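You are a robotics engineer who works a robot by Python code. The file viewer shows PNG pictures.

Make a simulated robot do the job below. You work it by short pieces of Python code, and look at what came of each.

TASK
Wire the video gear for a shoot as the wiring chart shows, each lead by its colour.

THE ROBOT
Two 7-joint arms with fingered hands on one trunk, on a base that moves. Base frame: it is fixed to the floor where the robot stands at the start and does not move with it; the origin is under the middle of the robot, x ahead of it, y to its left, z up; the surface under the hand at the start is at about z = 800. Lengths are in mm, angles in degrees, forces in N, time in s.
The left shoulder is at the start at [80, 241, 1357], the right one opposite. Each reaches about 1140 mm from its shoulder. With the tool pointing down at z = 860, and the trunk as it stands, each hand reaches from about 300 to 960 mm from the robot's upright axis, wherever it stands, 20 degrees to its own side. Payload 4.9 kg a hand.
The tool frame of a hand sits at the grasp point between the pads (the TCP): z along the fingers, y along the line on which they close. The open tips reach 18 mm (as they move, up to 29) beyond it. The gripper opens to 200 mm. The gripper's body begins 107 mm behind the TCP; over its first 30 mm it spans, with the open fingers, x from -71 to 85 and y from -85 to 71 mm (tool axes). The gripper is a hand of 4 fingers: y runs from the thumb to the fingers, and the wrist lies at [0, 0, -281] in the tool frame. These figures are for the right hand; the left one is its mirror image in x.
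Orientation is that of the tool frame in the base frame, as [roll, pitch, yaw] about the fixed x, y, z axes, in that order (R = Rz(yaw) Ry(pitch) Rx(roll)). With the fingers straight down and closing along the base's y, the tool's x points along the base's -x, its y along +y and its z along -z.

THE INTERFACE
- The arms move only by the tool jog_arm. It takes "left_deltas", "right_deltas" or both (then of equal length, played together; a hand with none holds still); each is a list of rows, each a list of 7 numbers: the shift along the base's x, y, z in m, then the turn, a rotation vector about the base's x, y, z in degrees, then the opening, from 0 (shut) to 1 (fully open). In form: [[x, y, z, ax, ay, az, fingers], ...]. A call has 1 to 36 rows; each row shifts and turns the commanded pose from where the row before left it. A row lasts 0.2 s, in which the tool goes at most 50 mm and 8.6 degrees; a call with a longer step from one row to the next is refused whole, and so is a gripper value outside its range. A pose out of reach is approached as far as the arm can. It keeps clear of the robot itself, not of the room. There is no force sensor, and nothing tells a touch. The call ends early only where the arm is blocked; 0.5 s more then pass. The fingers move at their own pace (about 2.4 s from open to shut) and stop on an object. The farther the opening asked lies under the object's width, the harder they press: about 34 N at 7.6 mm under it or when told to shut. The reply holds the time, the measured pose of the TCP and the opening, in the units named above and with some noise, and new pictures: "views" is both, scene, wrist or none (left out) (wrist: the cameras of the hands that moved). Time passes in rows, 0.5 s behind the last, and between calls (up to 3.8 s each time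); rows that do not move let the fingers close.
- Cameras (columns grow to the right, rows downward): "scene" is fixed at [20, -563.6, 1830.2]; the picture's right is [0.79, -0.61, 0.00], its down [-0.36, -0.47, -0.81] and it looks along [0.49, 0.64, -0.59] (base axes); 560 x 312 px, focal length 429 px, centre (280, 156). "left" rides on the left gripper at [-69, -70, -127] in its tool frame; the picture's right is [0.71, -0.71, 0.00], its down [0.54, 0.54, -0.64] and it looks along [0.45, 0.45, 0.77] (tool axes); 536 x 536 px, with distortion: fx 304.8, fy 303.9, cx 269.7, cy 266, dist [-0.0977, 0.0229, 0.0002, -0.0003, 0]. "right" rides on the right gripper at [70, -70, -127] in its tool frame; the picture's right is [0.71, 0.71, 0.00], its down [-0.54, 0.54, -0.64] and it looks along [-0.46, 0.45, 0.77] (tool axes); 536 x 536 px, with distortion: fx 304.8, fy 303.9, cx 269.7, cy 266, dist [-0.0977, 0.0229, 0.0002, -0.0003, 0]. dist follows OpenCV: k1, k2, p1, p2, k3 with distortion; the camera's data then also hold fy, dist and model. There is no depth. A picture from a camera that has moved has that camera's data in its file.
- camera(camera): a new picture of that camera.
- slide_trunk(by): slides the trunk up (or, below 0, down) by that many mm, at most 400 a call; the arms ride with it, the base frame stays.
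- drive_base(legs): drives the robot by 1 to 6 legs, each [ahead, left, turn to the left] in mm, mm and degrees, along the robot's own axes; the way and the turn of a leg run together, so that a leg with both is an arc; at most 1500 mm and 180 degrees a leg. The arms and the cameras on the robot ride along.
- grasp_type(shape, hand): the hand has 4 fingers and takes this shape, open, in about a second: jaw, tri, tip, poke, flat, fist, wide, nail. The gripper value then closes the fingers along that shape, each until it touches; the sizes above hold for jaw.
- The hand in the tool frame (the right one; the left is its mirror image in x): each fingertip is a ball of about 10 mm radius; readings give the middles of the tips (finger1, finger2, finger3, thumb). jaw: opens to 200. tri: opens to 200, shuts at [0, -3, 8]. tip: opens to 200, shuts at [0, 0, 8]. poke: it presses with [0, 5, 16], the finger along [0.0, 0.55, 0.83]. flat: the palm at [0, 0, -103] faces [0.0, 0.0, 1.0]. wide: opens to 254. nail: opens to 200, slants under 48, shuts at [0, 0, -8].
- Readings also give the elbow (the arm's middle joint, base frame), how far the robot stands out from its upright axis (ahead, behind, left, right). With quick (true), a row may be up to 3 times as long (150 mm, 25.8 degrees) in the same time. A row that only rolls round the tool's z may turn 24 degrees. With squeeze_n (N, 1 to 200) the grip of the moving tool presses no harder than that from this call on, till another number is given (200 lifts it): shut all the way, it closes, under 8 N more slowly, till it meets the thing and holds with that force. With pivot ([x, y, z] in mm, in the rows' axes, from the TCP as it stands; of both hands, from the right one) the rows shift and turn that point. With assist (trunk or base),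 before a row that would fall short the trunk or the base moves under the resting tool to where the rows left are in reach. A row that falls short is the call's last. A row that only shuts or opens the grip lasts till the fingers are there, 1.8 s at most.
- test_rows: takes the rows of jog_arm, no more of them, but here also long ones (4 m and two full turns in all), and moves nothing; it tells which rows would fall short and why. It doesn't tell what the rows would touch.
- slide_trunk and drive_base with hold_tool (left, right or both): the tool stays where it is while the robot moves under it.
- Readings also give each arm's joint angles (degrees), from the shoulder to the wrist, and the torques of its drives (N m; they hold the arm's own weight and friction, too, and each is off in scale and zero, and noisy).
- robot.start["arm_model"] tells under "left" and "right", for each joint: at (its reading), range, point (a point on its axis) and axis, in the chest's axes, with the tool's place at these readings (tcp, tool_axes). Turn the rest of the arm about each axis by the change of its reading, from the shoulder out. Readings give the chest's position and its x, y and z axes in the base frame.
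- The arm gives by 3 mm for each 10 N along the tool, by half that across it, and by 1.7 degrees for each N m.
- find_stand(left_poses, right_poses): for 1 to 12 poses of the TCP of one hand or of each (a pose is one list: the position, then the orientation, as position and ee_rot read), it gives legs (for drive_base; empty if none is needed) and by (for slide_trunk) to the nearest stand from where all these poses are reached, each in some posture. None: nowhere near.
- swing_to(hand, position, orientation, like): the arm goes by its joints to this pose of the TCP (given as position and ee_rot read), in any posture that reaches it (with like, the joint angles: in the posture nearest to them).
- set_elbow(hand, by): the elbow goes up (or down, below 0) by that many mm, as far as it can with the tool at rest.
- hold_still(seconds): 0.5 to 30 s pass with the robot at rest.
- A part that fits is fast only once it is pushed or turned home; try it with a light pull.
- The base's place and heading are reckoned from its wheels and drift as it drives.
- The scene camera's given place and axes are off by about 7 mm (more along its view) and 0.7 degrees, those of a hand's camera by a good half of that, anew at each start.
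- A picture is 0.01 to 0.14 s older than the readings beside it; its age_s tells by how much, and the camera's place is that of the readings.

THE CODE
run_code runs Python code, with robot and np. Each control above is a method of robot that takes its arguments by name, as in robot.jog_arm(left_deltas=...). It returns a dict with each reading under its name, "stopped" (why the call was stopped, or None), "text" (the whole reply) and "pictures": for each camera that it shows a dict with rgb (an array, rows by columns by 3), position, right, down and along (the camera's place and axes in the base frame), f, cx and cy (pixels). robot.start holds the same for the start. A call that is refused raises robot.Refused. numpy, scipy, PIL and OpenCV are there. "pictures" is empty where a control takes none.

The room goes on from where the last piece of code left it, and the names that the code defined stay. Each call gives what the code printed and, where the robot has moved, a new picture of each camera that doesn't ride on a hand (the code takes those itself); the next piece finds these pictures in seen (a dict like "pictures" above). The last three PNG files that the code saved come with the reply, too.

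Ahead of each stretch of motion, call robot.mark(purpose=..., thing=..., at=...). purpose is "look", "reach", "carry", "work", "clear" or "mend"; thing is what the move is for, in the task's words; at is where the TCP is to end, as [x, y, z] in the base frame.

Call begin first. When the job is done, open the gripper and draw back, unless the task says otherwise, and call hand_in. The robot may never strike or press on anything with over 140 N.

Request:
begin()

```text
The code runs in /workdir/runs/start0.
time_s: 0.0
left_position: [289.4, 550.0, 1235.2]
left_ee_rot: [-179.9, -0.1, -180.0]
left_finger_gap: 199.8
left_shape: jaw
left_fingertips: [[-109.1, -0.1, 7.2], [0.1, 109.3, 8.4], [109.7, -0.4, 8.3], [0.0, -109.5, 8.4]]
left_joint angles: [-10.1, 104.6, 70.7, 135.6, -113.7, -92.6, -38.5]
left_joint torques: [0.42, 32.4, -8.88, -6.55, -0.17, 0.29, 0.14]
left_elbow: [510.6, 203.3, 1484.0]
right_position: [656.7, -110.6, 1214.8]
right_ee_rot: [-179.9, -0.1, 180.0]
right_finger_gap: 200.0
right_shape: jaw
right_fingertips: [[107.8, 0.3, 8.0], [-0.4, 109.1, 7.6], [-109.1, 0.3, 8.8], [-0.3, -110.2, 8.6]]
right_joint angles: [31.8, 83.4, -65.4, 102.7, 88.5, -115.3, -20.9]
right_joint torques: [4.25, 35.08, 17.3, -0.67, -0.41, -0.09, -0.08]
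right_elbow: [480.2, -444.1, 1322.8]
trunk travel left (down, up): [-375.0, 465.0]
robot x, y, heading: [0.7, 1.0, -0.0]
stands out: [777.0, 300.0, 671.0, 531.0]
chest position: [6.6, 0.5, 1356.9]
chest axes: [[1.0, 0.0, -0.0047], [0.0, 1.0, -0.0002], [0.0047, 0.0002, 1.0]]
at 0 s; pictures: scene
```

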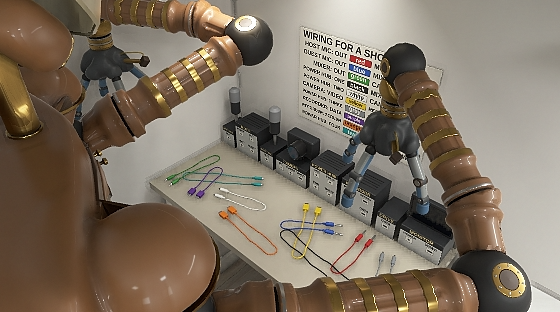

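```python
from PIL import Image
import cv2, json
print({k:(v if k not in('pictures',) else list(v.keys())) for k,v in robot.start.items()})
P={}
for c in ['scene','left','right']:
    r=robot.camera(camera=c)
    p=r['pictures'][c]; P[c]=p
    print(c,{k:v for k,v in p.items() if k!='rgb'}, p['rgb'].shape)
    im=Image.fromarray(p['rgb']); im=im.resize((im.width*2,im.height*2),Image.LANCZOS); im.save(c+'0.png')
```

```text
{'stopped': None, 'text': 'time_s: 0.0\nleft_position: [289.4, 550.0, 1235.2]\nleft_ee_rot: [-179.9, -0.1, -180.0]\nleft_finger_gap: 199.8\nleft_shape: jaw\nleft_fingertips: [[-109.1, -0.1, 7.2], [0.1, 109.3, 8.4], [109.7, -0.4, 8.3], [0.0, -109.5, 8.4]]\nleft_joint angles: [-10.1, 104.6, 70.7, 135.6, -113.7, -92.6, -38.5]\nleft_joint torques: [0.42, 32.4, -8.88, -6.55, -0.17, 0.29, 0.14]\nleft_elbow: [510.6, 203.3, 1484.0]\nright_position: [656.7, -110.6, 1214.8]\nright_ee_rot: [-179.9, -0.1, 180.0]\nright_finger_gap: 200.0\nright_shape: jaw\nright_fingertips: [[107.8, 0.3, 8.0], [-0.4, 109.1, 7.6], [-109.1, 0.3, 8.8], [-0.3, -110.2, 8.6]]\nright_joint angles: [31.8, 83.4, -65.4, 102.7, 88.5, -115.3, -20.9]\nright_joint torques: [4.25, 35.08, 17.3, -0.67, -0.41, -0.09, -0.08]\nright_elbow: [480.2, -444.1, 1322.8]\ntrunk travel left (down, up): [-375.0, 465.0]\nrobot x, y, heading: [0.7, 1.0, -0.0]\nstands out: [777.0, 300.0, 671.0, 531.0]\nchest position: [6.6, 0.5, 1356.9]\nchest axes: [[1.0, 0.0, -0.0047], [0.0, 1.0, -0.0002], [0.0047, 0.0002, 1.0]]', 'time_s': 0.0, 'left_position': [289.4, 550.0, 1235.2], 'left_ee_rot': [-179.9, -0.1, -180.0], 'left_finger_gap': 199.8, 'left_shape': 'jaw', 'left_fingertips': [[-109.1, -0.1, 7.2], [0.1, 109.3, 8.4], [109.7, -0.4, 8.3], [0.0, -109.5, 8.4]], 'left_joint angles': [-10.1, 104.6, 70.7, 135.6, -113.7, -92.6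, -38.5], 'left_joint torques': [0.42, 32.4, -8.88, -6.55, -0.17, 0.29, 0.14], 'left_elbow': [510.6, 203.3, 1484.0], 'right_position': [656.7, -110.6, 1214.8], 'right_ee_rot': [-179.9, -0.1, 180.0], 'right_finger_gap': 200.0, 'right_shape': 'jaw', 'right_fingertips': [[107.8, 0.3, 8.0], [-0.4, 109.1, 7.6], [-109.1, 0.3, 8.8], [-0.3, -110.2, 8.6]], 'right_joint angles': [31.8, 83.4, -65.4, 102.7, 88.5, -115.3, -20.9], 'right_joint torques': [4.25, 35.08, 17.3, -0.67, -0.41, -0.09, -0.08], 'right_elbow': [480.2, -444.1, 1322.8], 'trunk travel left (down, up)': [-375.0, 465.0], 'robot x, y, heading': [0.7, 1.0, -0.0], 'stands out': [777.0, 300.0, 671.0, 531.0], 'chest position': [6.6, 0.5, 1356.9], 'chest axes': [[1.0, 0.0, -0.0047], [0.0, 1.0, -0.0002], [0.0047, 0.0002, 1.0]], 'pictures': ['scene', 'right', 'left'], 'arm_model': {'left': {'at': [-10.13, 104.59, 70.7, 135.65, -113.73, -92.62, -38.53], 'range': [[-107.0, 107.0], [-66.0, 124.0], [-147.0, 147.0], [2.0, 147.0], [-164.0, 164.0], [-115.0, 115.0], [-172.0, 172.0]], 'point': [[73.1, 240.6, 110.9], [73.6, 240.6, 0.6], [201.3, 217.8, 34.9], [502.5, 203.6, 128.4], [450.3, 329.8, 150.7], [275.5, 549.1, 162.2], [276.1, 549.2, 92.2]], 'axis': [[-0.0047, -0.0002, 1.0], [-0.1758, -0.9844, -0.0011], [-0.9515, 0.1702, -0.2563], [-0.2964, -0.2838, 0.9119], [0.6227, -0.7814, -0.0408], [0.7822, 0.623, 0.0068], [-0.0084, -0.0003, 1.0]], 'slides': [False, False, False, False, False, False, False], 'tcp': [277.8, 549.2, -118.5], 'tool_axes': [[-1.0, 0.0, -0.0084], [0.0, 1.0, 0.0003], [0.0084, 0.0003, -1.0]]}, 'right': {'at': [31.79, 83.42, -65.39, 102.74, 88.47, -115.33, -20.87], 'range': [[-107.0, 107.0], [-66.0, 124.0], [-147.0, 147.0], [2.0, 147.0], [-164.0, 164.0], [-115.0, 115.0], [-172.0, 172.0]], 'point': [[73.1, -241.3, 110.8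], [73.6, -241.3, 0.4], [187.0, -311.5, -14.4], [472.9, -444.3, -31.8], [553.8, -347.0, 24.4], [643.2, -110.0, 145.2], [643.8, -110.0, 75.2]], 'axis': [[0.0047, 0.0002, -1.0], [-0.5267, -0.85, -0.0027], [0.845, -0.5232, -0.1108], [-0.1351, -0.4091, 0.9024], [0.3183, 0.8446, 0.4305], [0.9344, -0.3562, 0.0079], [0.0084, 0.0, -1.0]], 'slides': [False, False, False, False, False, False, False], 'tcp': [645.5, -110.0, -135.5], 'tool_axes': [[-1.0, 0.0, -0.0084], [0.0, 1.0, 0.0], [0.0084, 0.0, -1.0]]}}}
scene {'position': array([  20. , -563.6, 1830.2]), 'right': array([ 0.7919, -0.6107,  0.    ]), 'down': array([-0.362 , -0.4694, -0.8054]), 'along': array([ 0.4919,  0.6378, -0.5927]), 'f': 428.6, 'cx': 280.0, 'cy': 156.0, 'age_s': 0.027} (312, 560, 3)
left {'position': array([ 358.3,  479.8, 1361.5]), 'right': array([-0.7062, -0.708 ,  0.001 ]), 'down': array([-0.541 ,  0.5405,  0.6443]), 'along': array([-0.4567,  0.4545, -0.7647]), 'f': 304.8, 'cx': 269.7, 'cy': 266.0, 'fy': 303.9, 'dist': array([-0.0977,  0.0229,  0.0002, -0.0003,  0.    ]), 'model': 'radial', 'age_s': 0.016} (536, 536, 3)
right {'position': array([ 587.2, -179.9, 1340.9]), 'right': array([-7.067e-01,  7.075e-01,  6.000e-04]), 'down': array([0.542 , 0.5409, 0.6432]), 'along': array([ 0.4548,  0.4548, -0.7657]), 'f': 304.8, 'cx': 269.7, 'cy': 266.0, 'fy': 303.9, 'dist': array([-0.0977,  0.0229,  0.0002, -0.0003,  0.    ]), 'model': 'radial', 'age_s': 0.018} (536, 536, 3)
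at 0 s; pictures: scene0.png, left0.png, right0.png
```

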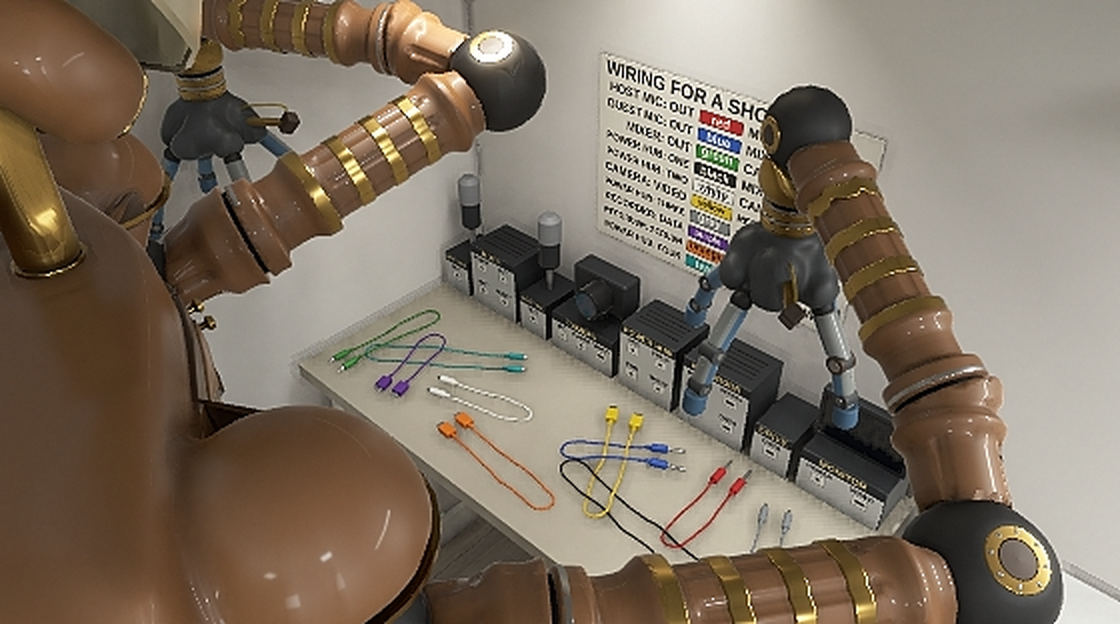

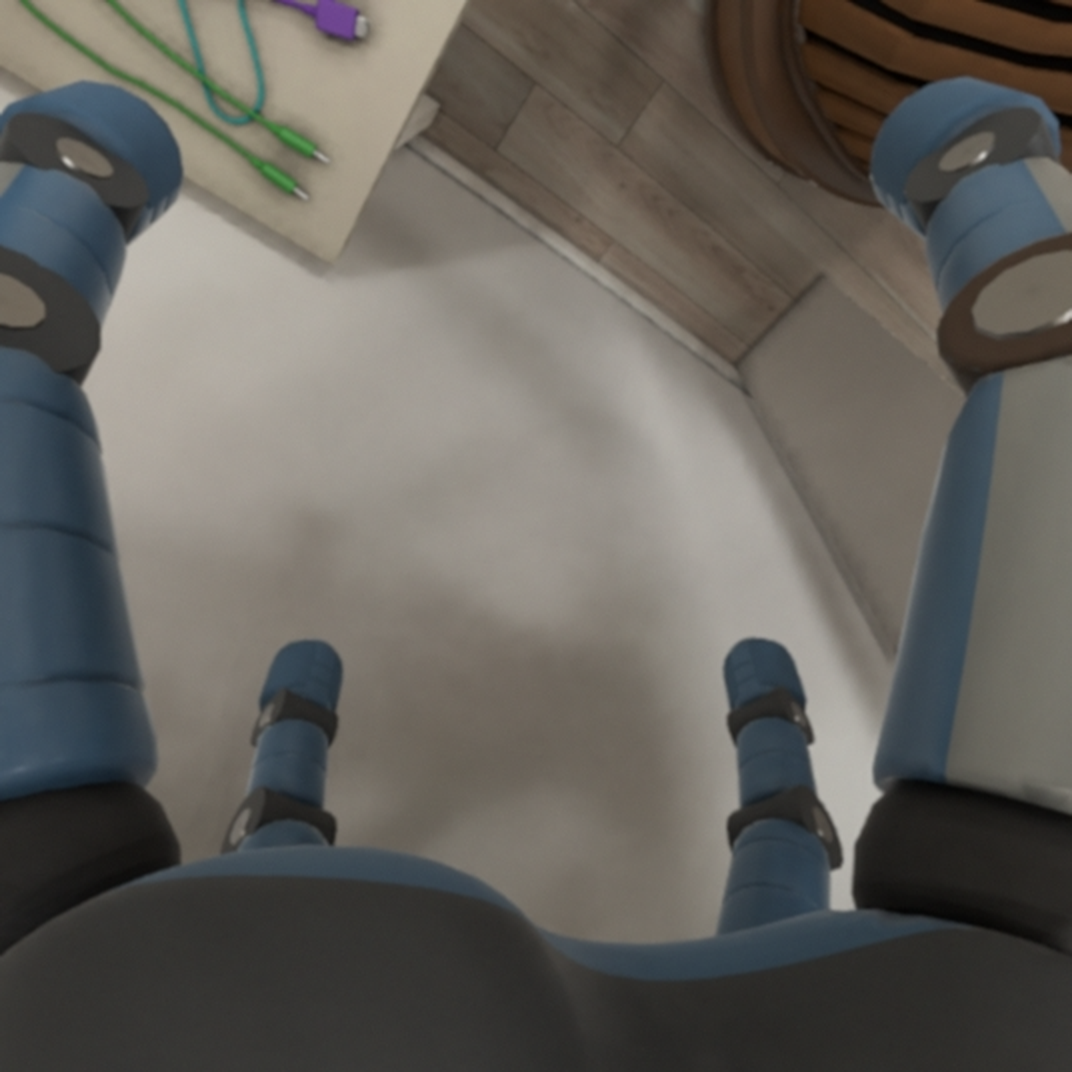

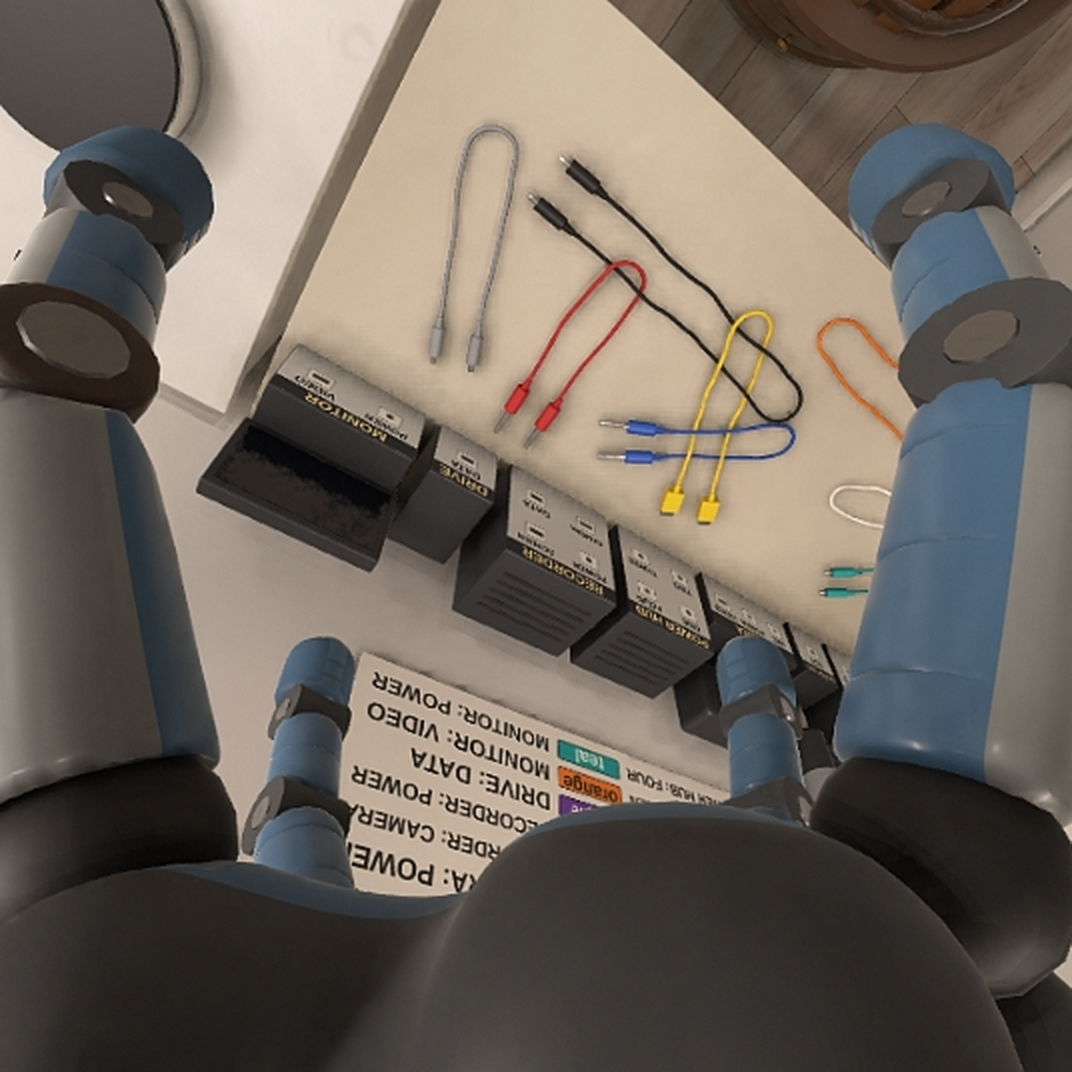

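```python
from scipy.spatial.transform import Rotation as Rot
def proj(p,X):
    X=np.asarray(X,float); d=X-p['position']
    z=d@p['along']; x=d@p['right']/z; y=d@p['down']/z
    if 'dist' in p:
        k1,k2,p1,p2,k3=p['dist']; r2=x*x+y*y; r2c=np.minimum(r2,2.5)
        g=1+k1*r2c+k2*r2c*r2c
        x,y=x*g+2*p1*x*y+p2*(r2+2*x*x), y*g+p1*(r2+2*y*y)+2*p2*x*y
    u=p['f']*x+p['cx']; v=p.get('fy',p['f'])*y+p['cy']
    u=np.where(z>0,u,-1e4)
    return np.stack([u,v],-1)
def ray(p,uv):
    u,v=uv
    x=(u-p['cx'])/p['f']; y=(v-p['cy'])/p.get('fy',p['f'])
    if 'dist' in p:
        K=np.array([[p['f'],0,p['cx']],[0,p['fy'],p['cy']],[0,0,1]])
        x,y=cv2.undistortPointsIter(np.array([[[u,v]]],float),K,np.array(p['dist']),None,None,(3,50,1e-9))[0,0]
    d=p['along']+x*p['right']+y*p['down']
    return d/np.linalg.norm(d)
def hit(p,uv,val=800,ax=2):
    d=ray(p,uv); t=(val-p['position'][ax])/d[ax]
    return p['position']+t*d
def tri(obs):
    A=np.zeros((3,3));b=np.zeros(3)
    for p,uv in obs:
        d=ray(p,uv);M=np.eye(3)-np.outer(d,d);A+=M;b+=M@p['position']
    X=np.linalg.solve(A,b)
    return X,[np.round(proj(p,X)-np.array(uv),1) for p,uv in obs]
def rect(p,o,eu,ev,W,H,s):
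    # pixel (i,j) -> o+ i/s*eu + j/s*ev
    I,J=np.meshgrid(np.arange(int(W*s)),np.arange(int(H*s)))
    X=np.array(o,float)+I[...,None]/s*np.array(eu,float)+J[...,None]/s*np.array(ev,float)
    uv=proj(p,X).astype(np.float32)
    return cv2.remap(p['rgb'],uv[...,0],uv[...,1],cv2.INTER_CUBIC)
def topview(p,x0,x1,y0,y1,z=800,s=1.0,step=50,name=None):
    im=rect(p,[x1,y1,z],[0,-1,0],[-1,0,0],y1-y0,x1-x0,s).copy()
    for x in np.arange(np.ceil(x0/step)*step,x1,step):
        j=int((x1-x)*s); cv2.line(im,(0,j),(8,j),(255,0,0),1); cv2.putText(im,str(int(x)),(10,j+4),0,0.4,(255,0,0),1)
    for y in np.arange(np.ceil(y0/step)*step,y1,step):
        i=int((y1-y)*s); cv2.line(im,(i,0),(i,8),(255,0,0),1); cv2.putText(im,str(int(y)),(i-12,20),0,0.4,(255,0,0),1)
    if name: Image.fromarray(im).save(name)
    return im
def crop(p,u0,v0,u1,v1,s,name,rot=0):
    im=Image.fromarray(p['rgb']).crop((u0,v0,u1,v1)); im=im.resize((int(im.width*s),int(im.height*s)),Image.BICUBIC)
    if rot: im=im.rotate(rot,expand=True)
    im.save(name)
topview(P['scene'],300,1100,-550,750,name='a.png')
topview(P['right'],300,1100,-550,750,name='b.png')
crop(P['scene'],200,15,470,280,4,'c.png')
```

```text
at 0 s; pictures: a.png, b.png, c.png
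```

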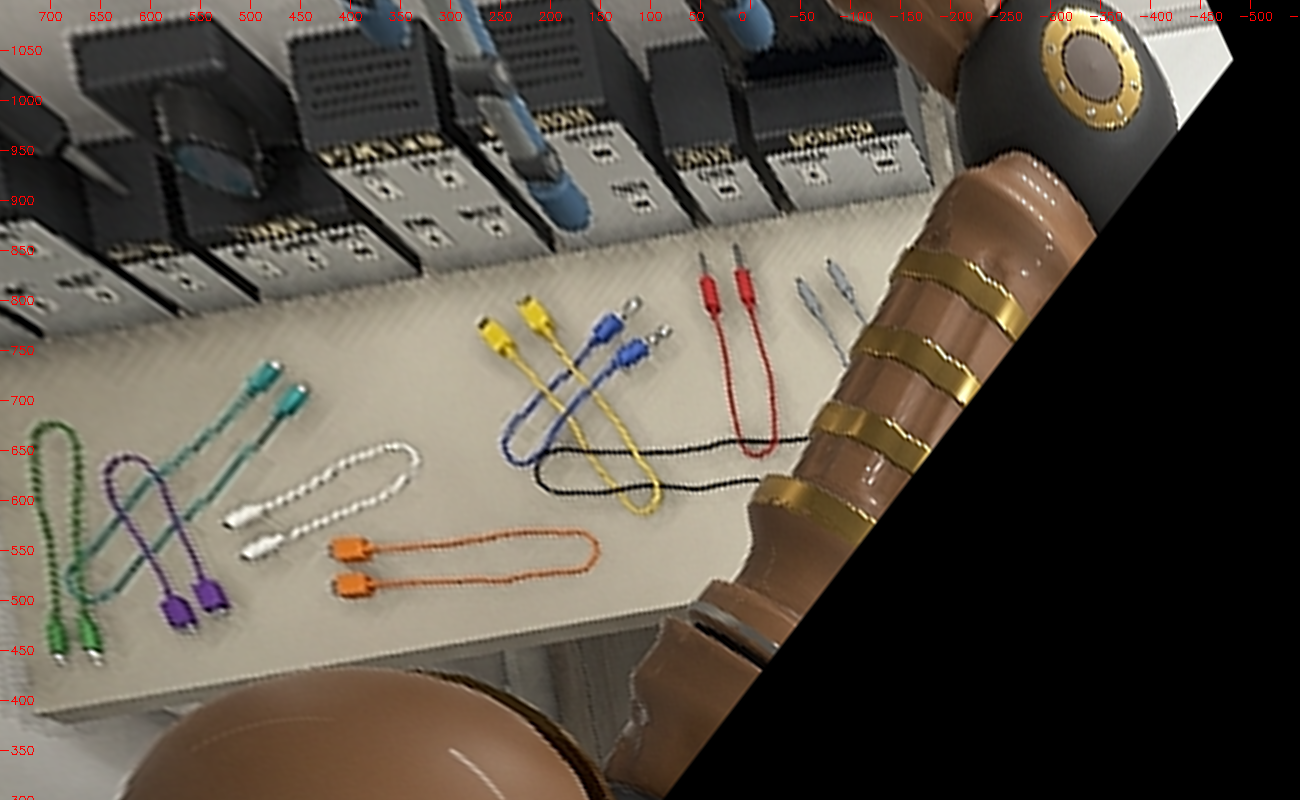

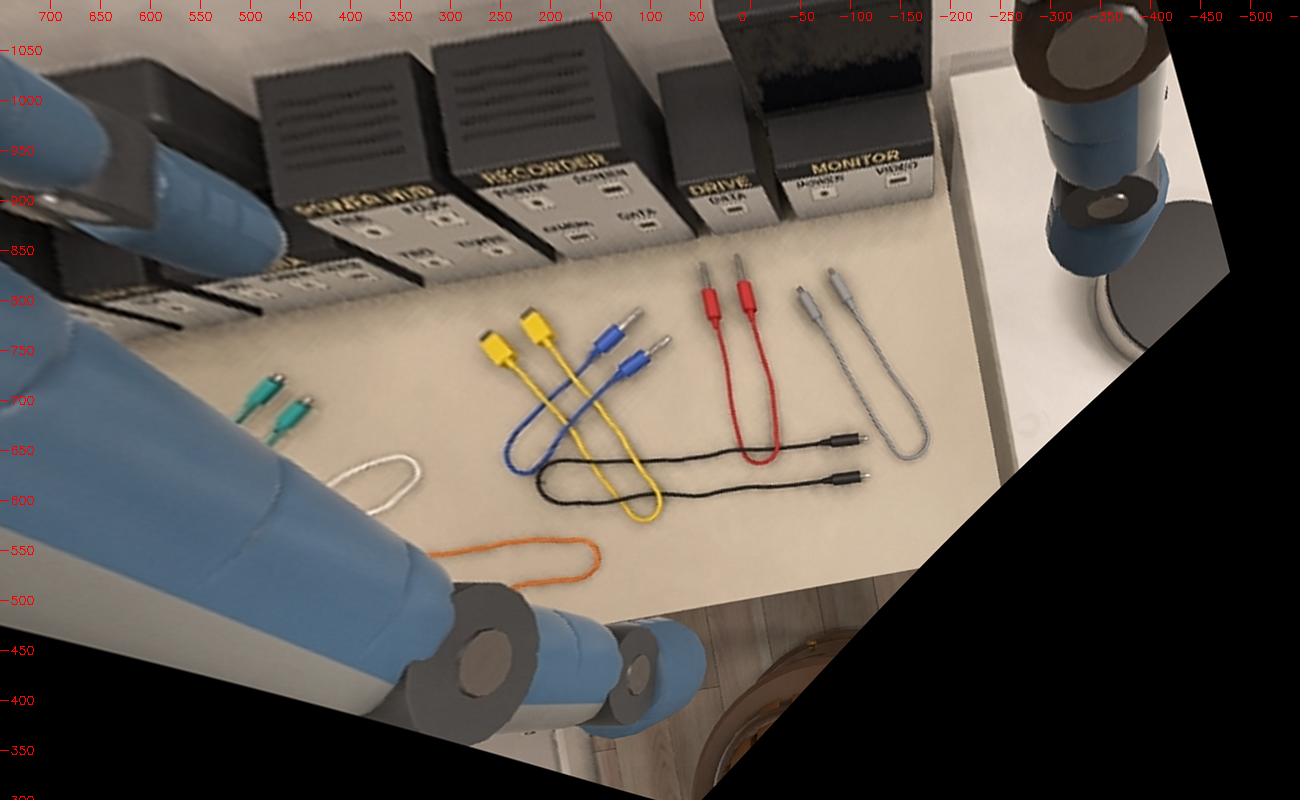

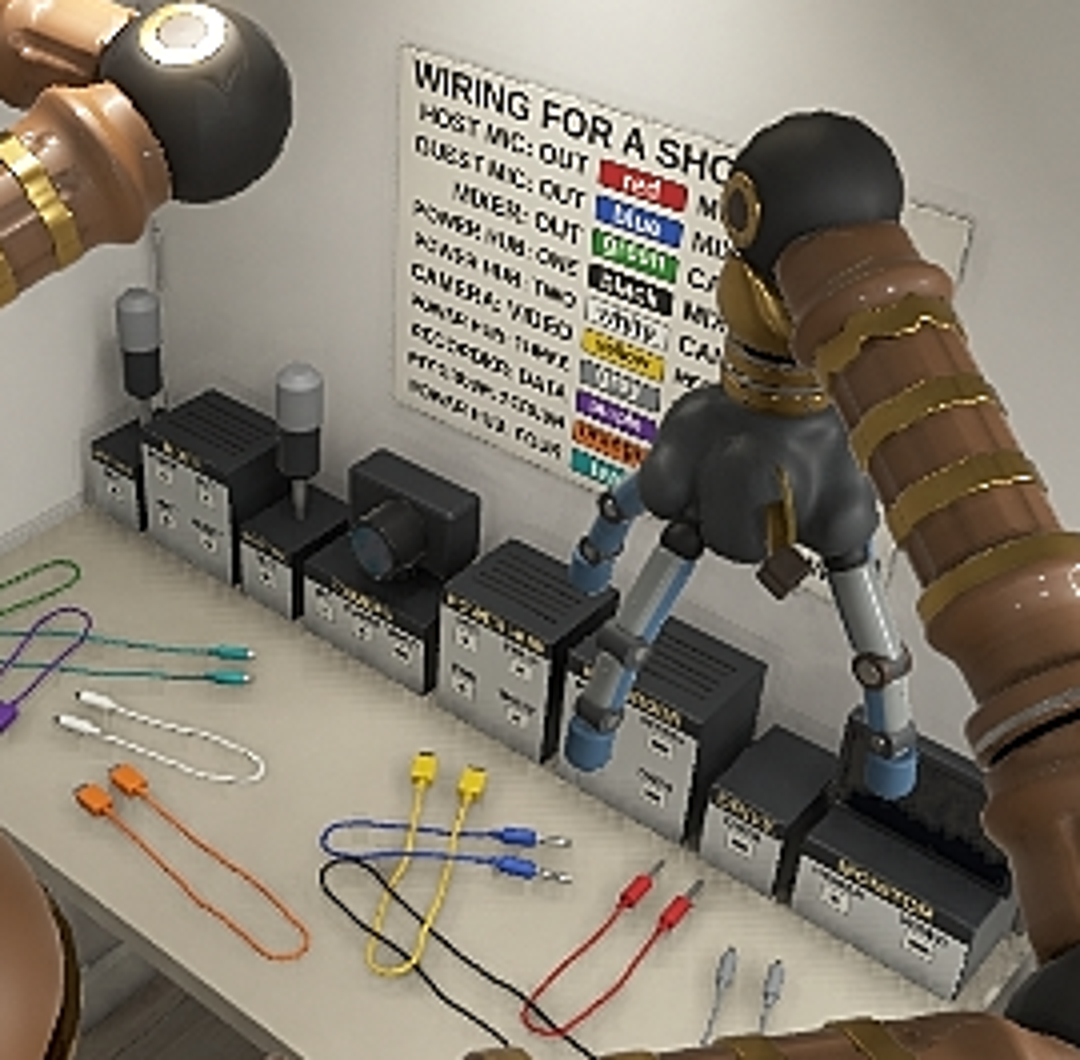

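```python
robot.mark(purpose="reach", thing="the first lead's plug", at=[657,-111,1215])
r=robot.grasp_type(shape='nail',hand='right')
print(r['text'])
p=robot.camera(camera='right')['pictures']['right']; crop(p,0,0,536,536,2,'a.png')
s=robot.camera(camera='scene')['pictures']['scene']; crop(s,290,30,490,250,5,'b.png')
P['right1']=p; P['scene1']=s
```

```text
time_s: 0.9
left_position: [289.3, 550.1, 1235.6]
left_ee_rot: [-179.9, -0.1, -180.0]
left_finger_gap: 199.8
left_shape: jaw
left_fingertips: [[-109.1, -0.1, 7.2], [0.1, 109.3, 8.4], [109.7, -0.4, 8.3], [0.0, -109.5, 8.4]]
left_joint angles: [-10.1, 104.6, 70.7, 135.6, -113.8, -92.7, -38.5]
left_joint torques: [0.9, 31.94, -8.3, -6.93, -0.1, 0.25, 0.07]
left_elbow: [510.6, 203.3, 1484.0]
right_position: [656.7, -110.5, 1215.0]
right_ee_rot: [-179.9, -0.1, 180.0]
right_finger_gap: 200.0
right_shape: nail
right_fingertips: [[145.0, -0.2, -10.9], [-0.4, 109.1, 7.6], [-144.1, -0.5, -10.7], [-0.3, -110.2, 8.6]]
right_joint angles: [31.7, 83.4, -65.4, 102.7, 88.5, -115.4, -20.9]
right_joint torques: [4.78, 35.66, 17.1, 0.04, -0.49, 0.07, -0.13]
right_elbow: [480.2, -444.1, 1322.8]
trunk travel left (down, up): [-375.0, 465.0]
robot x, y, heading: [0.7, 1.0, -0.0]
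stands out: [814.0, 300.0, 671.0, 530.0]
chest position: [6.6, 0.5, 1356.9]
chest axes: [[1.0, 0.0, -0.0047], [0.0, 1.0, -0.0002], [0.0047, 0.0002, 1.0]]
at 1 s; pictures: scene, a.png, b.png
```

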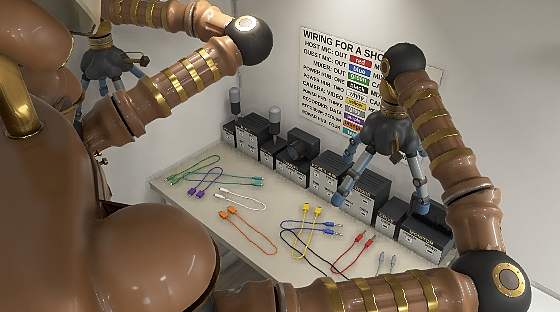

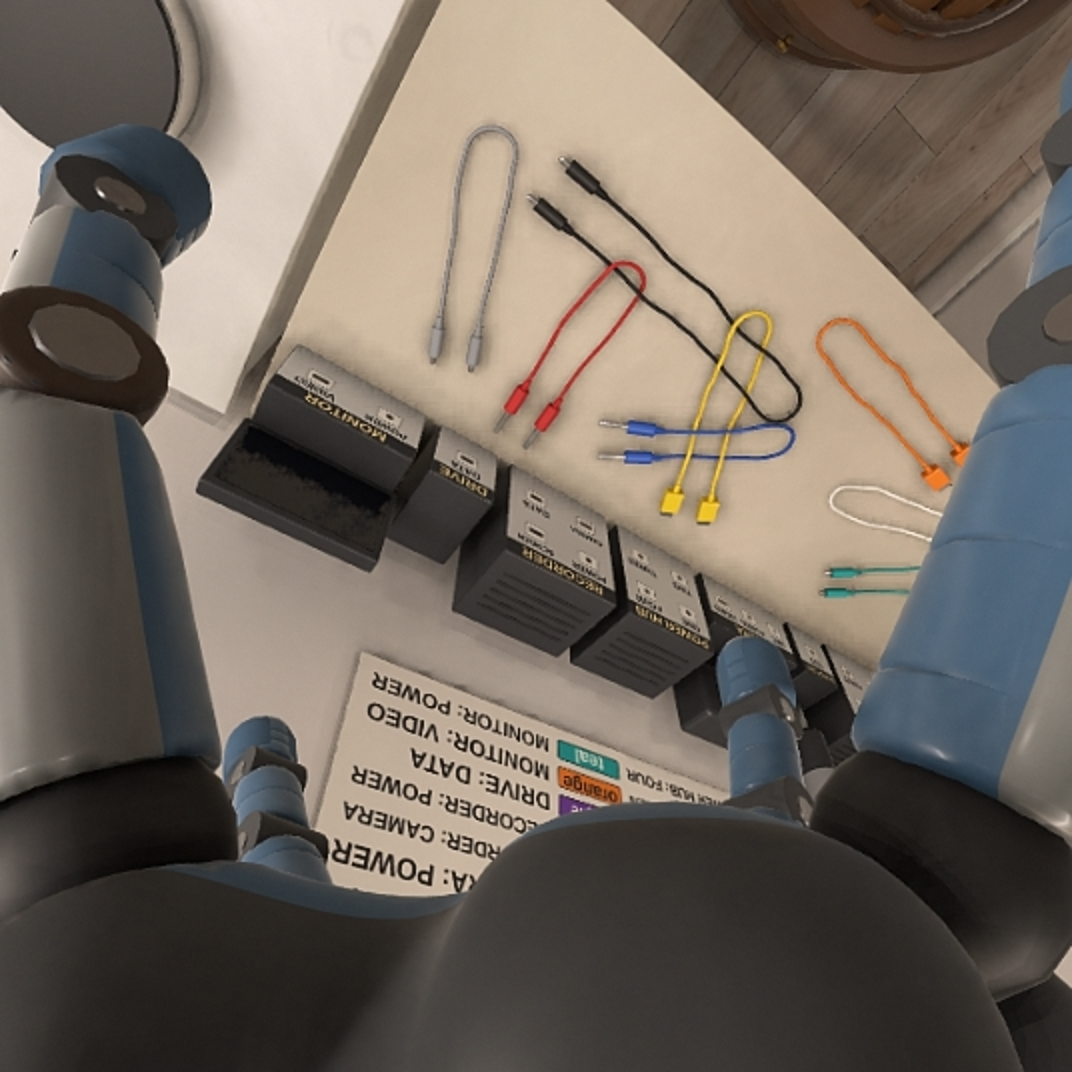

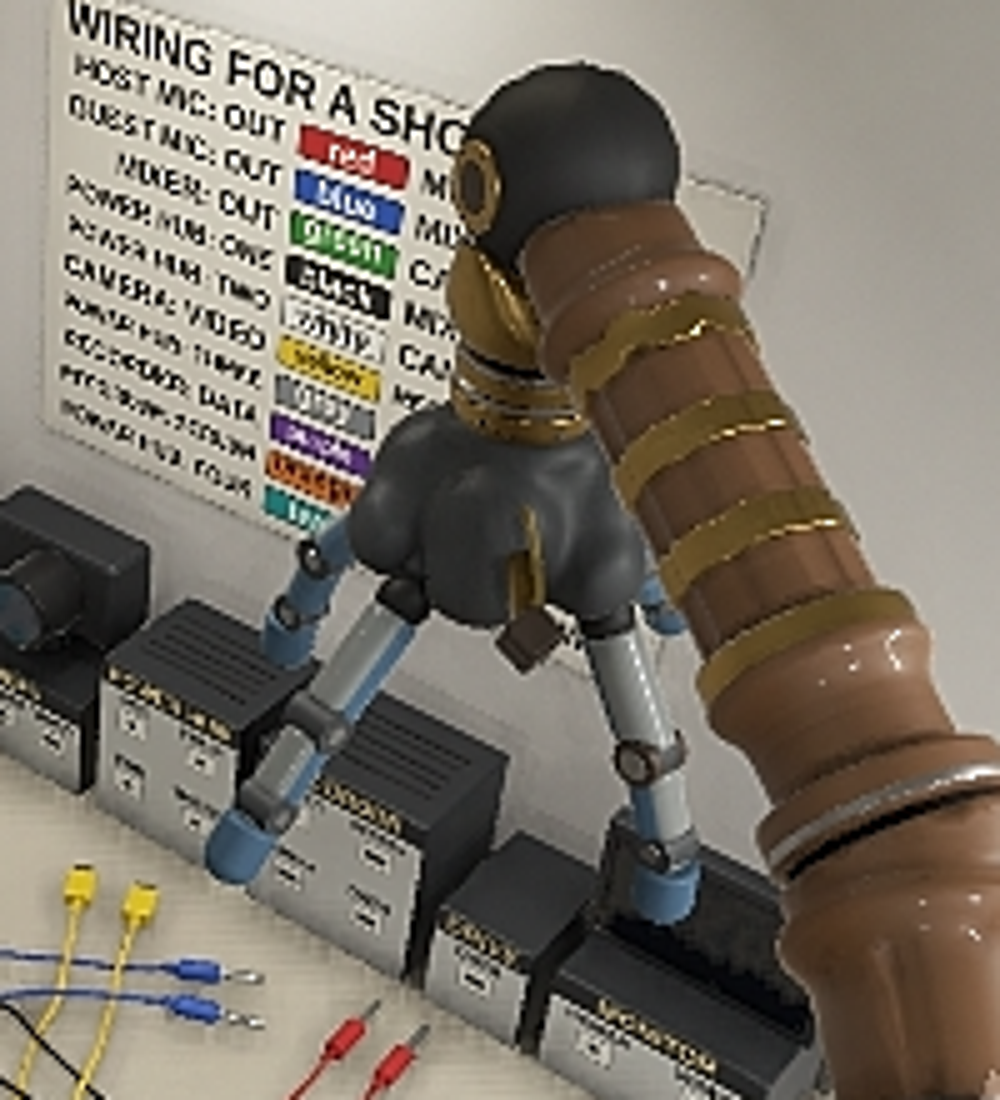

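```python
ang=np.radians(9.8)
U=np.array([np.cos(ang),np.sin(ang),0]);V=np.array([-np.sin(ang),np.cos(ang),0]);W=np.array([0,0,1.])
B=np.stack([U,V,W],1)
def T2B(q): return np.asarray(q,float)@B.T
def B2T(x): return np.asarray(x,float)@B
def frontview(p,u,v0,v1,z0,z1,s,name=None,step=50):
    im=rect(p,T2B([u,v1,z1]),-V,-W,v1-v0,z1-z0,s).copy()
    for z in np.arange(np.ceil(z0/step)*step,z1,step):
        j=int((z1-z)*s); cv2.line(im,(0,j),(8,j),(255,0,0),1); cv2.putText(im,str(int(z)),(10,j+4),0,0.4,(255,0,0),1)
    for y in np.arange(np.ceil(v0/step)*step,v1,step):
        i=int((v1-y)*s); cv2.line(im,(i,0),(i,8),(255,0,0),1); cv2.putText(im,str(int(y)),(i-12,20),0,0.4,(255,0,0),1)
    if name: Image.fromarray(im).save(name)
    return im
def tview(p,u0,u1,v0,v1,z=800,s=1.0,step=50,name=None):
    im=rect(p,T2B([u1,v1,z]),-V,-U,v1-v0,u1-u0,s).copy()
    for x in np.arange(np.ceil(u0/step)*step,u1,step):
        j=int((u1-x)*s); cv2.line(im,(0,j),(8,j),(255,0,0),1); cv2.putText(im,str(int(x)),(10,j+4),0,0.4,(255,0,0),1)
    for y in np.arange(np.ceil(v0/step)*step,v1,step):
        i=int((v1-y)*s); cv2.line(im,(i,0),(i,8),(255,0,0),1); cv2.putText(im,str(int(y)),(i-12,20),0,0.4,(255,0,0),1)
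    if name: Image.fromarray(im).save(name)
    return im
def stack(ims,name,ax=0):
    Image.fromarray(np.concatenate(ims,ax)).save(name)
stack([frontview(P['scene1'],860,-380,700,780,1050,1.5),frontview(P['right1'],860,-380,700,780,1050,1.5)],'a.png')
stack([frontview(P['scene1'],1000,-380,500,900,1400,1.2),frontview(P['right1'],1000,-380,500,900,1400,1.2)],'b.png')
tview(P['right1'],540,900,-360,160,z=805,s=3,name='c.png');
```

```text
at 1 s; pictures: a.png, b.png, c.png
```

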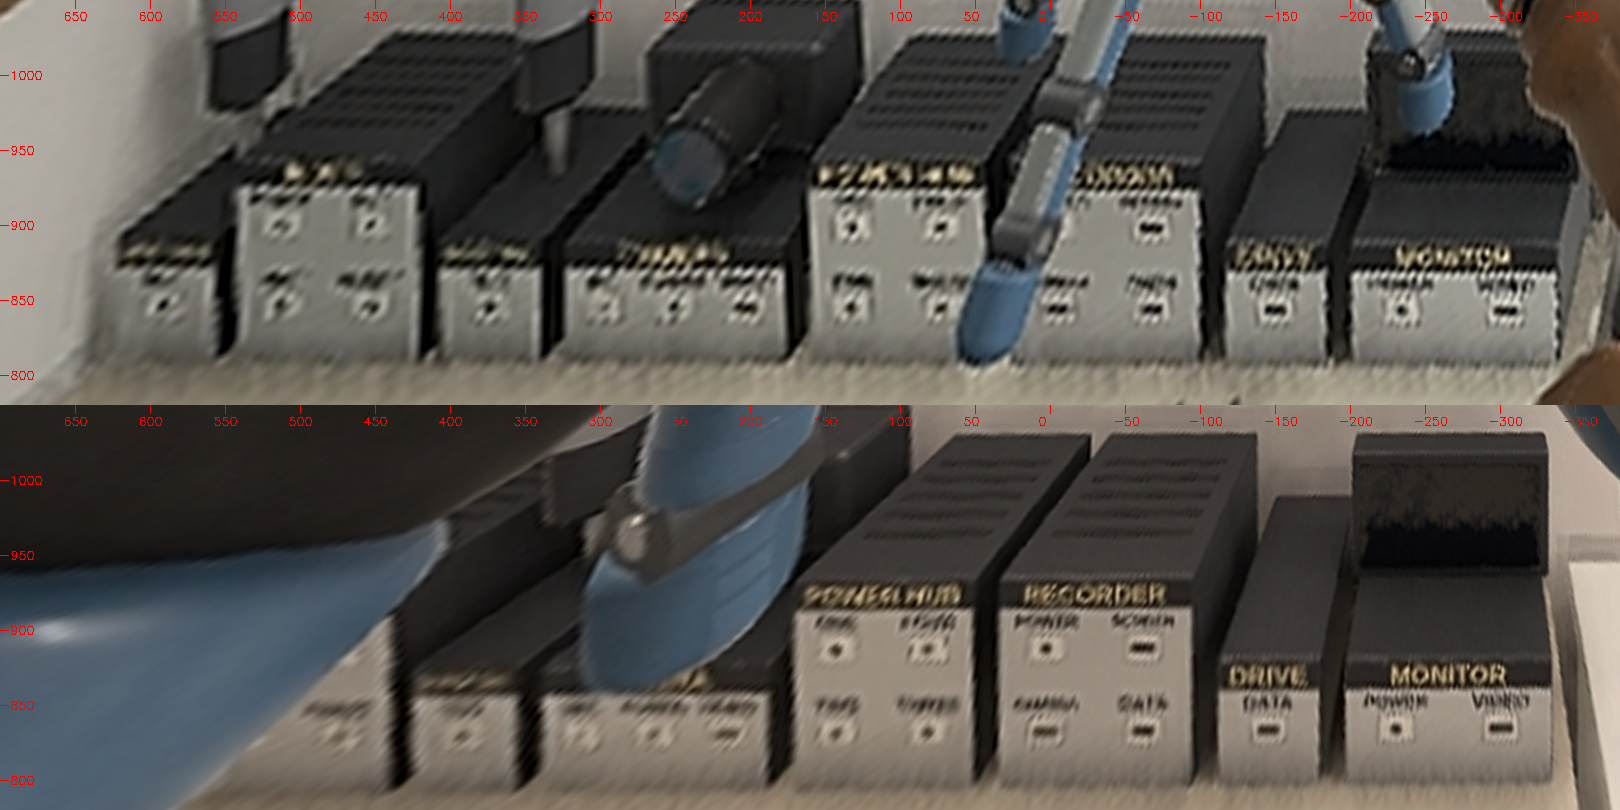

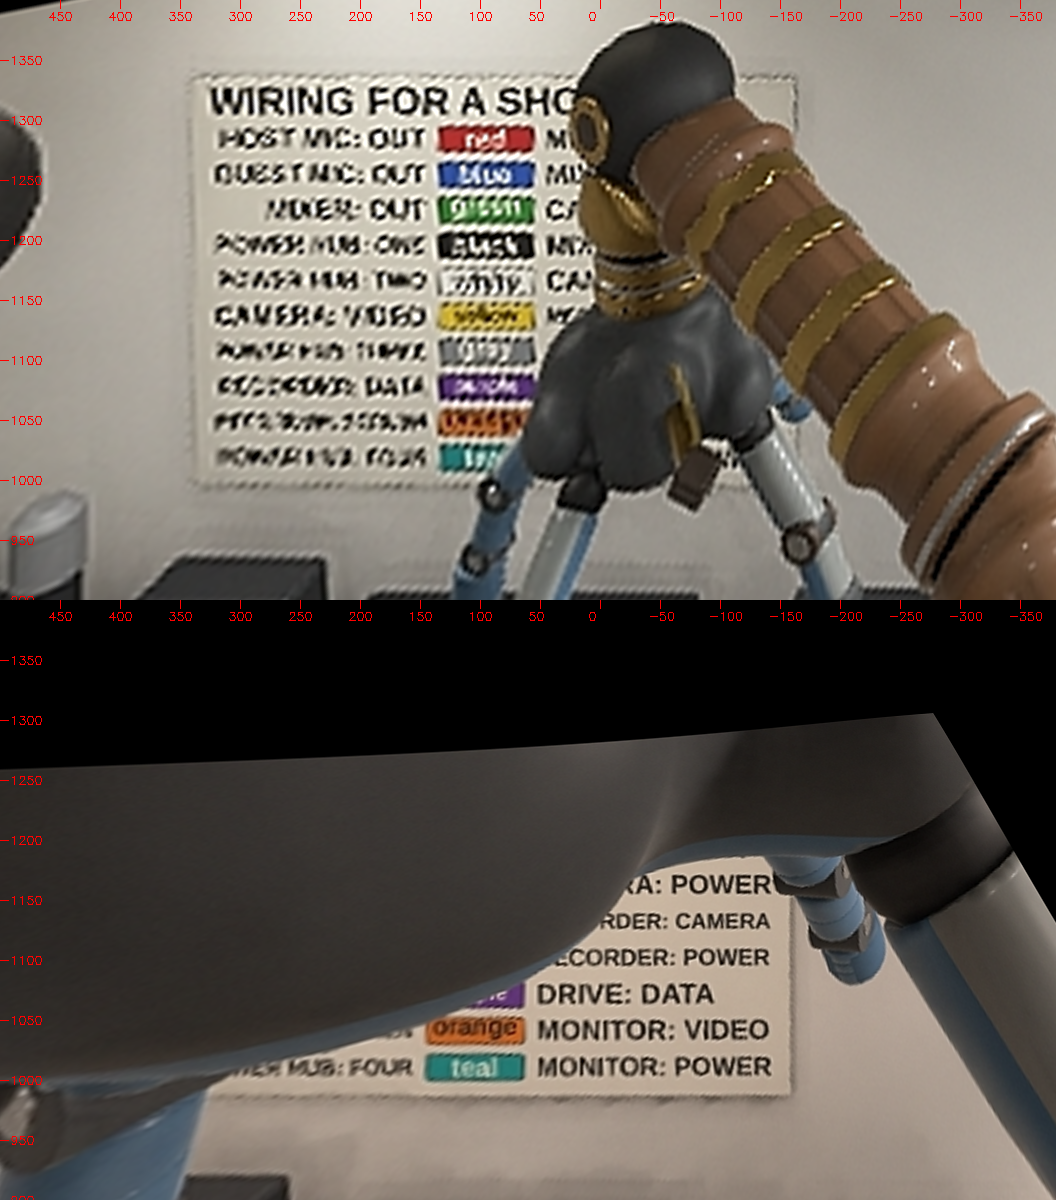

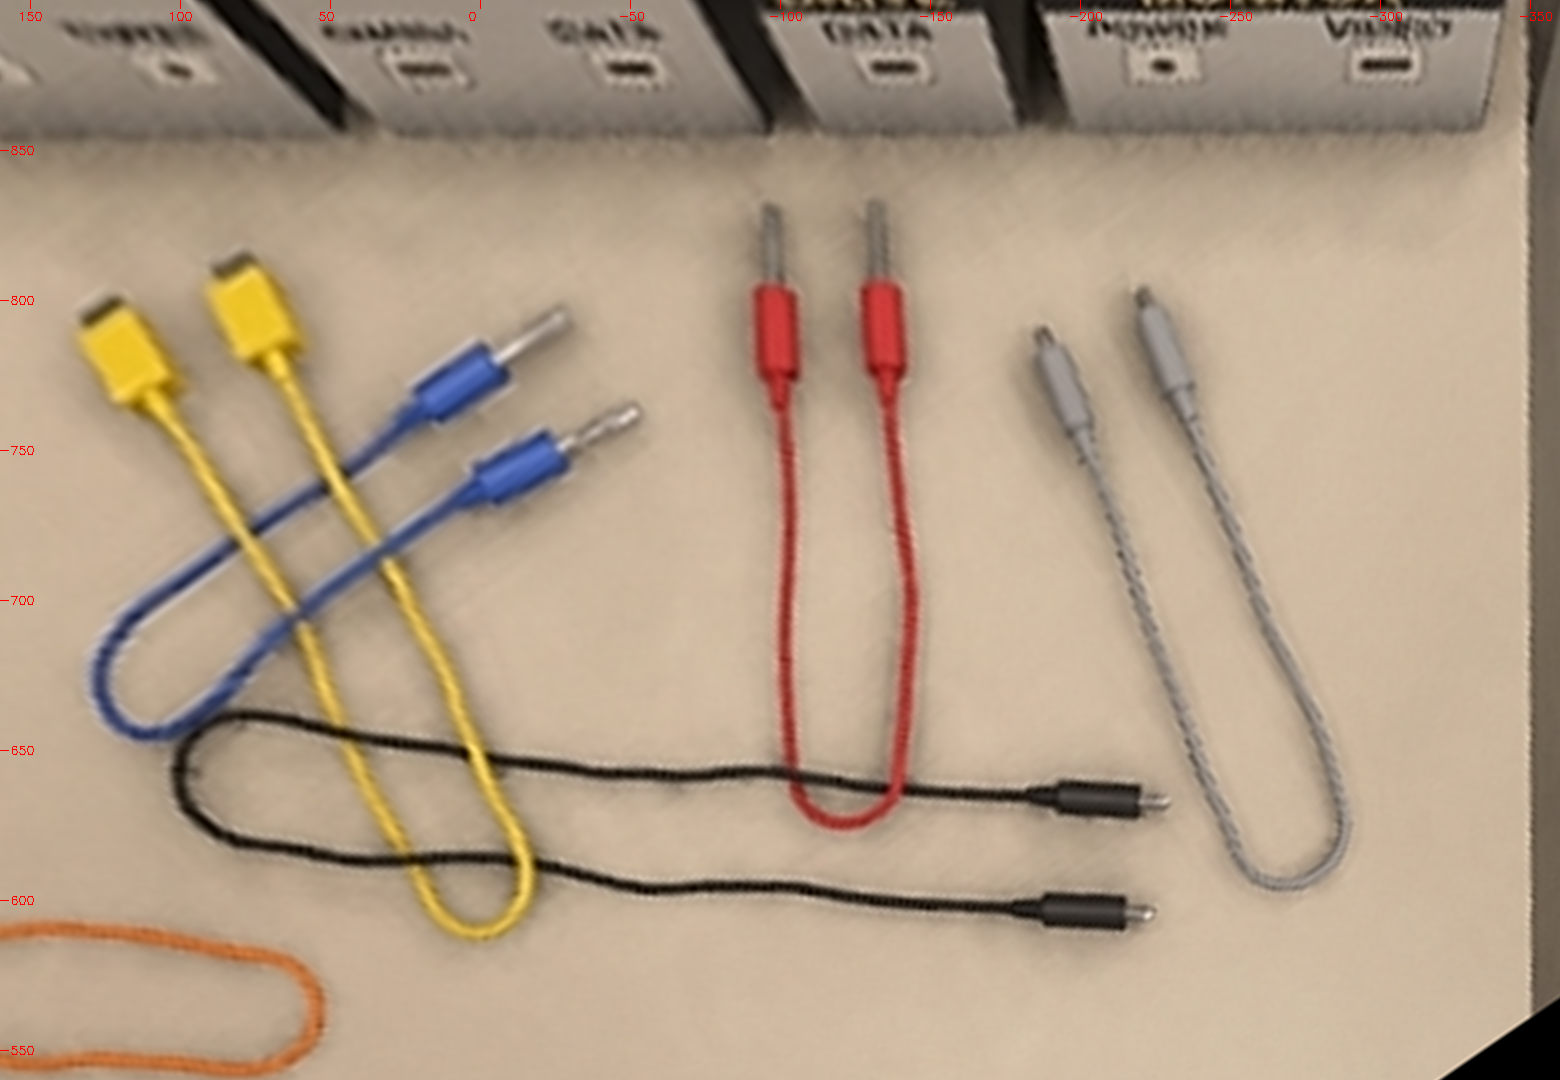

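```python
AM=robot.start['arm_model']
S=dict(r)   # latest readings
def pose(h,s=None):
    s=s or S
    return np.array(s[h+'_position'],float), Rot.from_euler('xyz',s[h+'_ee_rot'],degrees=True).as_matrix()
def fk(h,q,s=None):
    s=s or S
    m=AM[h]; R=np.eye(3); t=np.zeros(3); pts=[];axs=[]
    for i in range(7):
        a=np.array(m['axis'][i]);a/=np.linalg.norm(a);p=np.array(m['point'][i])
        pts.append(R@p+t);axs.append(R@a)
        Ri=Rot.from_rotvec(a*np.radians(q[i]-m['at'][i])).as_matrix()
        t=t+R@(p-Ri@p);R=R@Ri
    tcp=R@np.array(m['tcp'])+t; Rt=R@np.array(m['tool_axes']).T
    C=np.array(s['chest axes']).T;c=np.array(s['chest position'])
    return C@tcp+c,C@Rt,np.array(pts)@C.T+c,np.array(axs)@C.T
for h in ['left','right']:
    a=fk(h,S[h+'_joint angles']);print(a[0],pose(h)[0],np.round(a[2]))
def ik(h,p,R,q0,it=150):
    q=np.array(q0,float);rg=np.array(AM[h]['range'])
    for k in range(it):
        t,Rt,pts,axs=fk(h,q)
        e=np.r_[p-t,300*Rot.from_matrix(R@Rt.T).as_rotvec()]
        if np.linalg.norm(e)<0.3:break
        J=np.r_[np.cross(axs,t-pts).T,300*axs.T]
        n=np.linalg.norm(e)
        if n>60:e*=60/n
        w=np.ones(7)
        for _ in range(3):
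            Jw=J*w
            dq=np.degrees(w*(Jw.T@np.linalg.solve(Jw@Jw.T+100*np.eye(6),e)))
            bad=((q+dq<rg[:,0])|(q+dq>rg[:,1]))&(w>0)
            if not bad.any():break
            w[bad]=0
        q=np.clip(q+dq,rg[:,0],rg[:,1])
    return q,np.linalg.norm(e)
def gaxes(psi,th):
    f=U*np.cos(np.radians(psi))+V*np.sin(np.radians(psi)); l=np.cross(W,f)
    z=f*np.sin(np.radians(th))-W*np.cos(np.radians(th)); s=f*np.cos(np.radians(th))+W*np.sin(np.radians(th))
    return f,l,z,s
def gR(h,psi,th,cam):
    f,l,z,s=gaxes(psi,th)
    c={'top':s,'left':l,'right':-l,'bottom':-s}[cam]
    d=np.cross(z,c)
    if h=='right': x=(c+d)/2**.5   # c=(x-y)/sqrt2
    else: x=(-c+d)/2**.5           # c=(-x-y)/sqrt2
    y=np.cross(z,x)
    return np.stack([x,y,z],1)
print(gR('right',0,55,'right').T@gaxes(0,55)[1], gR('left',0,55,'left').T@gaxes(0,55)[1])
for h,pt,psi in [('right',[797,75,815],28),('right',[835,3,835],0),('right',[835,-300,835],0),('right',[835,215,835],0),('left',[835,605,835],0),('left',[835,400,835],0),('left',[835,143,835],0),('left',[790,-100,815],0)]:
    for cam in ['top','left','right']:
        q,e=ik(h,T2B(pt),gR(h,psi,55,cam),S[h+'_joint angles'])
        print(h,pt,cam,np.round(q),round(e,1),np.round(B2T(fk(h,q)[2][3])))
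```

```text
[ 283.89278151  549.50190739 1237.15428746] [ 289.3  550.1 1235.6] [[  80.  241. 1467.]
 [  80.  241. 1357.]
 [ 208.  218. 1391.]
 [ 510.  204. 1483.]
 [ 458.  331. 1506.]
 [ 283.  550. 1518.]
 [ 283.  550. 1448.]]
[ 651.13483937 -108.98572891 1218.15211259] [ 656.7 -110.5 1215. ] [[  80. -241. 1467.]
 [  80. -241. 1357.]
 [ 194. -311. 1342.]
 [ 480. -443. 1323.]
 [ 561. -346. 1379.]
 [ 651. -109. 1499.]
 [ 651. -109. 1429.]]
[-7.07106781e-01  7.07106781e-01  6.52824013e-19] [-7.07106781e-01 -7.07106781e-01  6.52824013e-19]
right [797, 75, 815] top [   2.   81. -132.   81.   -1.  -36. -109.] 0.0 [ 471. -313. 1256.]
right [797, 75, 815] left [ 10.  29. -62.  81.   9. -42.  66.] 0.0 [ 272. -295.  977.]
right [797, 75, 815] right [  14.   60. -106.   81.    6.  -37.  -61.] 0.0 [ 404. -370. 1125.]
right [835, 3, 835] top [  -1.   81. -129.   79.   18.  -57. -107.] 0.2 [ 475. -289. 1261.]
right [835, 3, 835] left [  4.  33. -61.  79. -14. -59. 101.] 0.0 [ 301. -279.  994.]
right [835, 3, 835] right [   8.   66. -109.   79.    8.  -61.  -37.] 0.0 [ 435. -336. 1165.]
right [835, -300, 835] top [  33.   81. -129.   89.    1.  -42. -113.] 0.1 [ 380. -526. 1262.]
right [835, -300, 835] left [ 39.  25. -60.  89.   7. -47.  63.] 0.2 [ 200. -381.  959.]
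right [835, -300, 835] right [  45.   61. -107.   89.    5.  -43.  -61.] 0.0 [ 294. -540. 1128.]
right [835, 215, 835] top [ -27.   75. -123.   49.   32.  -54. -115.] 0.0 [ 434.  -88. 1222.]
right [835, 215, 835] left [-27.  49. -59.  49. -13. -59. 122.] 0.3 [ 365. -113. 1082.]
right [835, 215, 835] right [ -24.   68. -105.   49.   19.  -58.  -34.] 0.0 [ 426. -111. 1180.]
left [835, 605, 835] top [ 16.  83. 132.  79. -27. -66.   8.] 0.0 [ 555.  304. 1277.]
left [835, 605, 835] left [ 22.  89. 142.  79. -33. -62.  90.] 0.0 [ 551.  343. 1313.]
left [835, 605, 835] right [  9.  73. 118.  79. -16. -71. -68.] 0.0 [ 543.  254. 1208.]
left [835, 400, 835] top [ -9.  85. 135.  98. -11. -65.   8.] 0.0 [ 549.  111. 1288.]
left [835, 400, 835] left [  1.  93. 147.  98. -15. -62.  84.] 0.0 [ 566.  175. 1343.]
left [835, 400, 835] right [-20.  70. 120.  98.  -3. -67. -60.] 0.0 [ 495.   47. 1184.]
left [835, 143, 835] top [-43.  82. 132. 101.   6. -47.  22.] 0.0 [ 410. -106. 1264.]
left [835, 143, 835] left [-30.  92. 146. 101.   8. -49.  88.] 0.0 [ 477.  -48. 1342.]
left [835, 143, 835] right [-57.  62. 115. 101.  -0. -45. -32.] 0.0 [ 309. -115. 1131.]
left [790, -100, 815] top [-70.  73. 124.  90.   5. -18.  48.] 0.1 [ 227. -186. 1207.]
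left [790, -100, 815] left [-57.  87. 142.  90.  36. -26.  85.] 0.0 [ 317. -176. 1304.]
left [790, -100, 815] right [-78.  60. 110.  90. -27. -21.   8.] 0.0 [ 175. -154. 1121.]
at 1 s; pictures: none, as the robot has not moved
```

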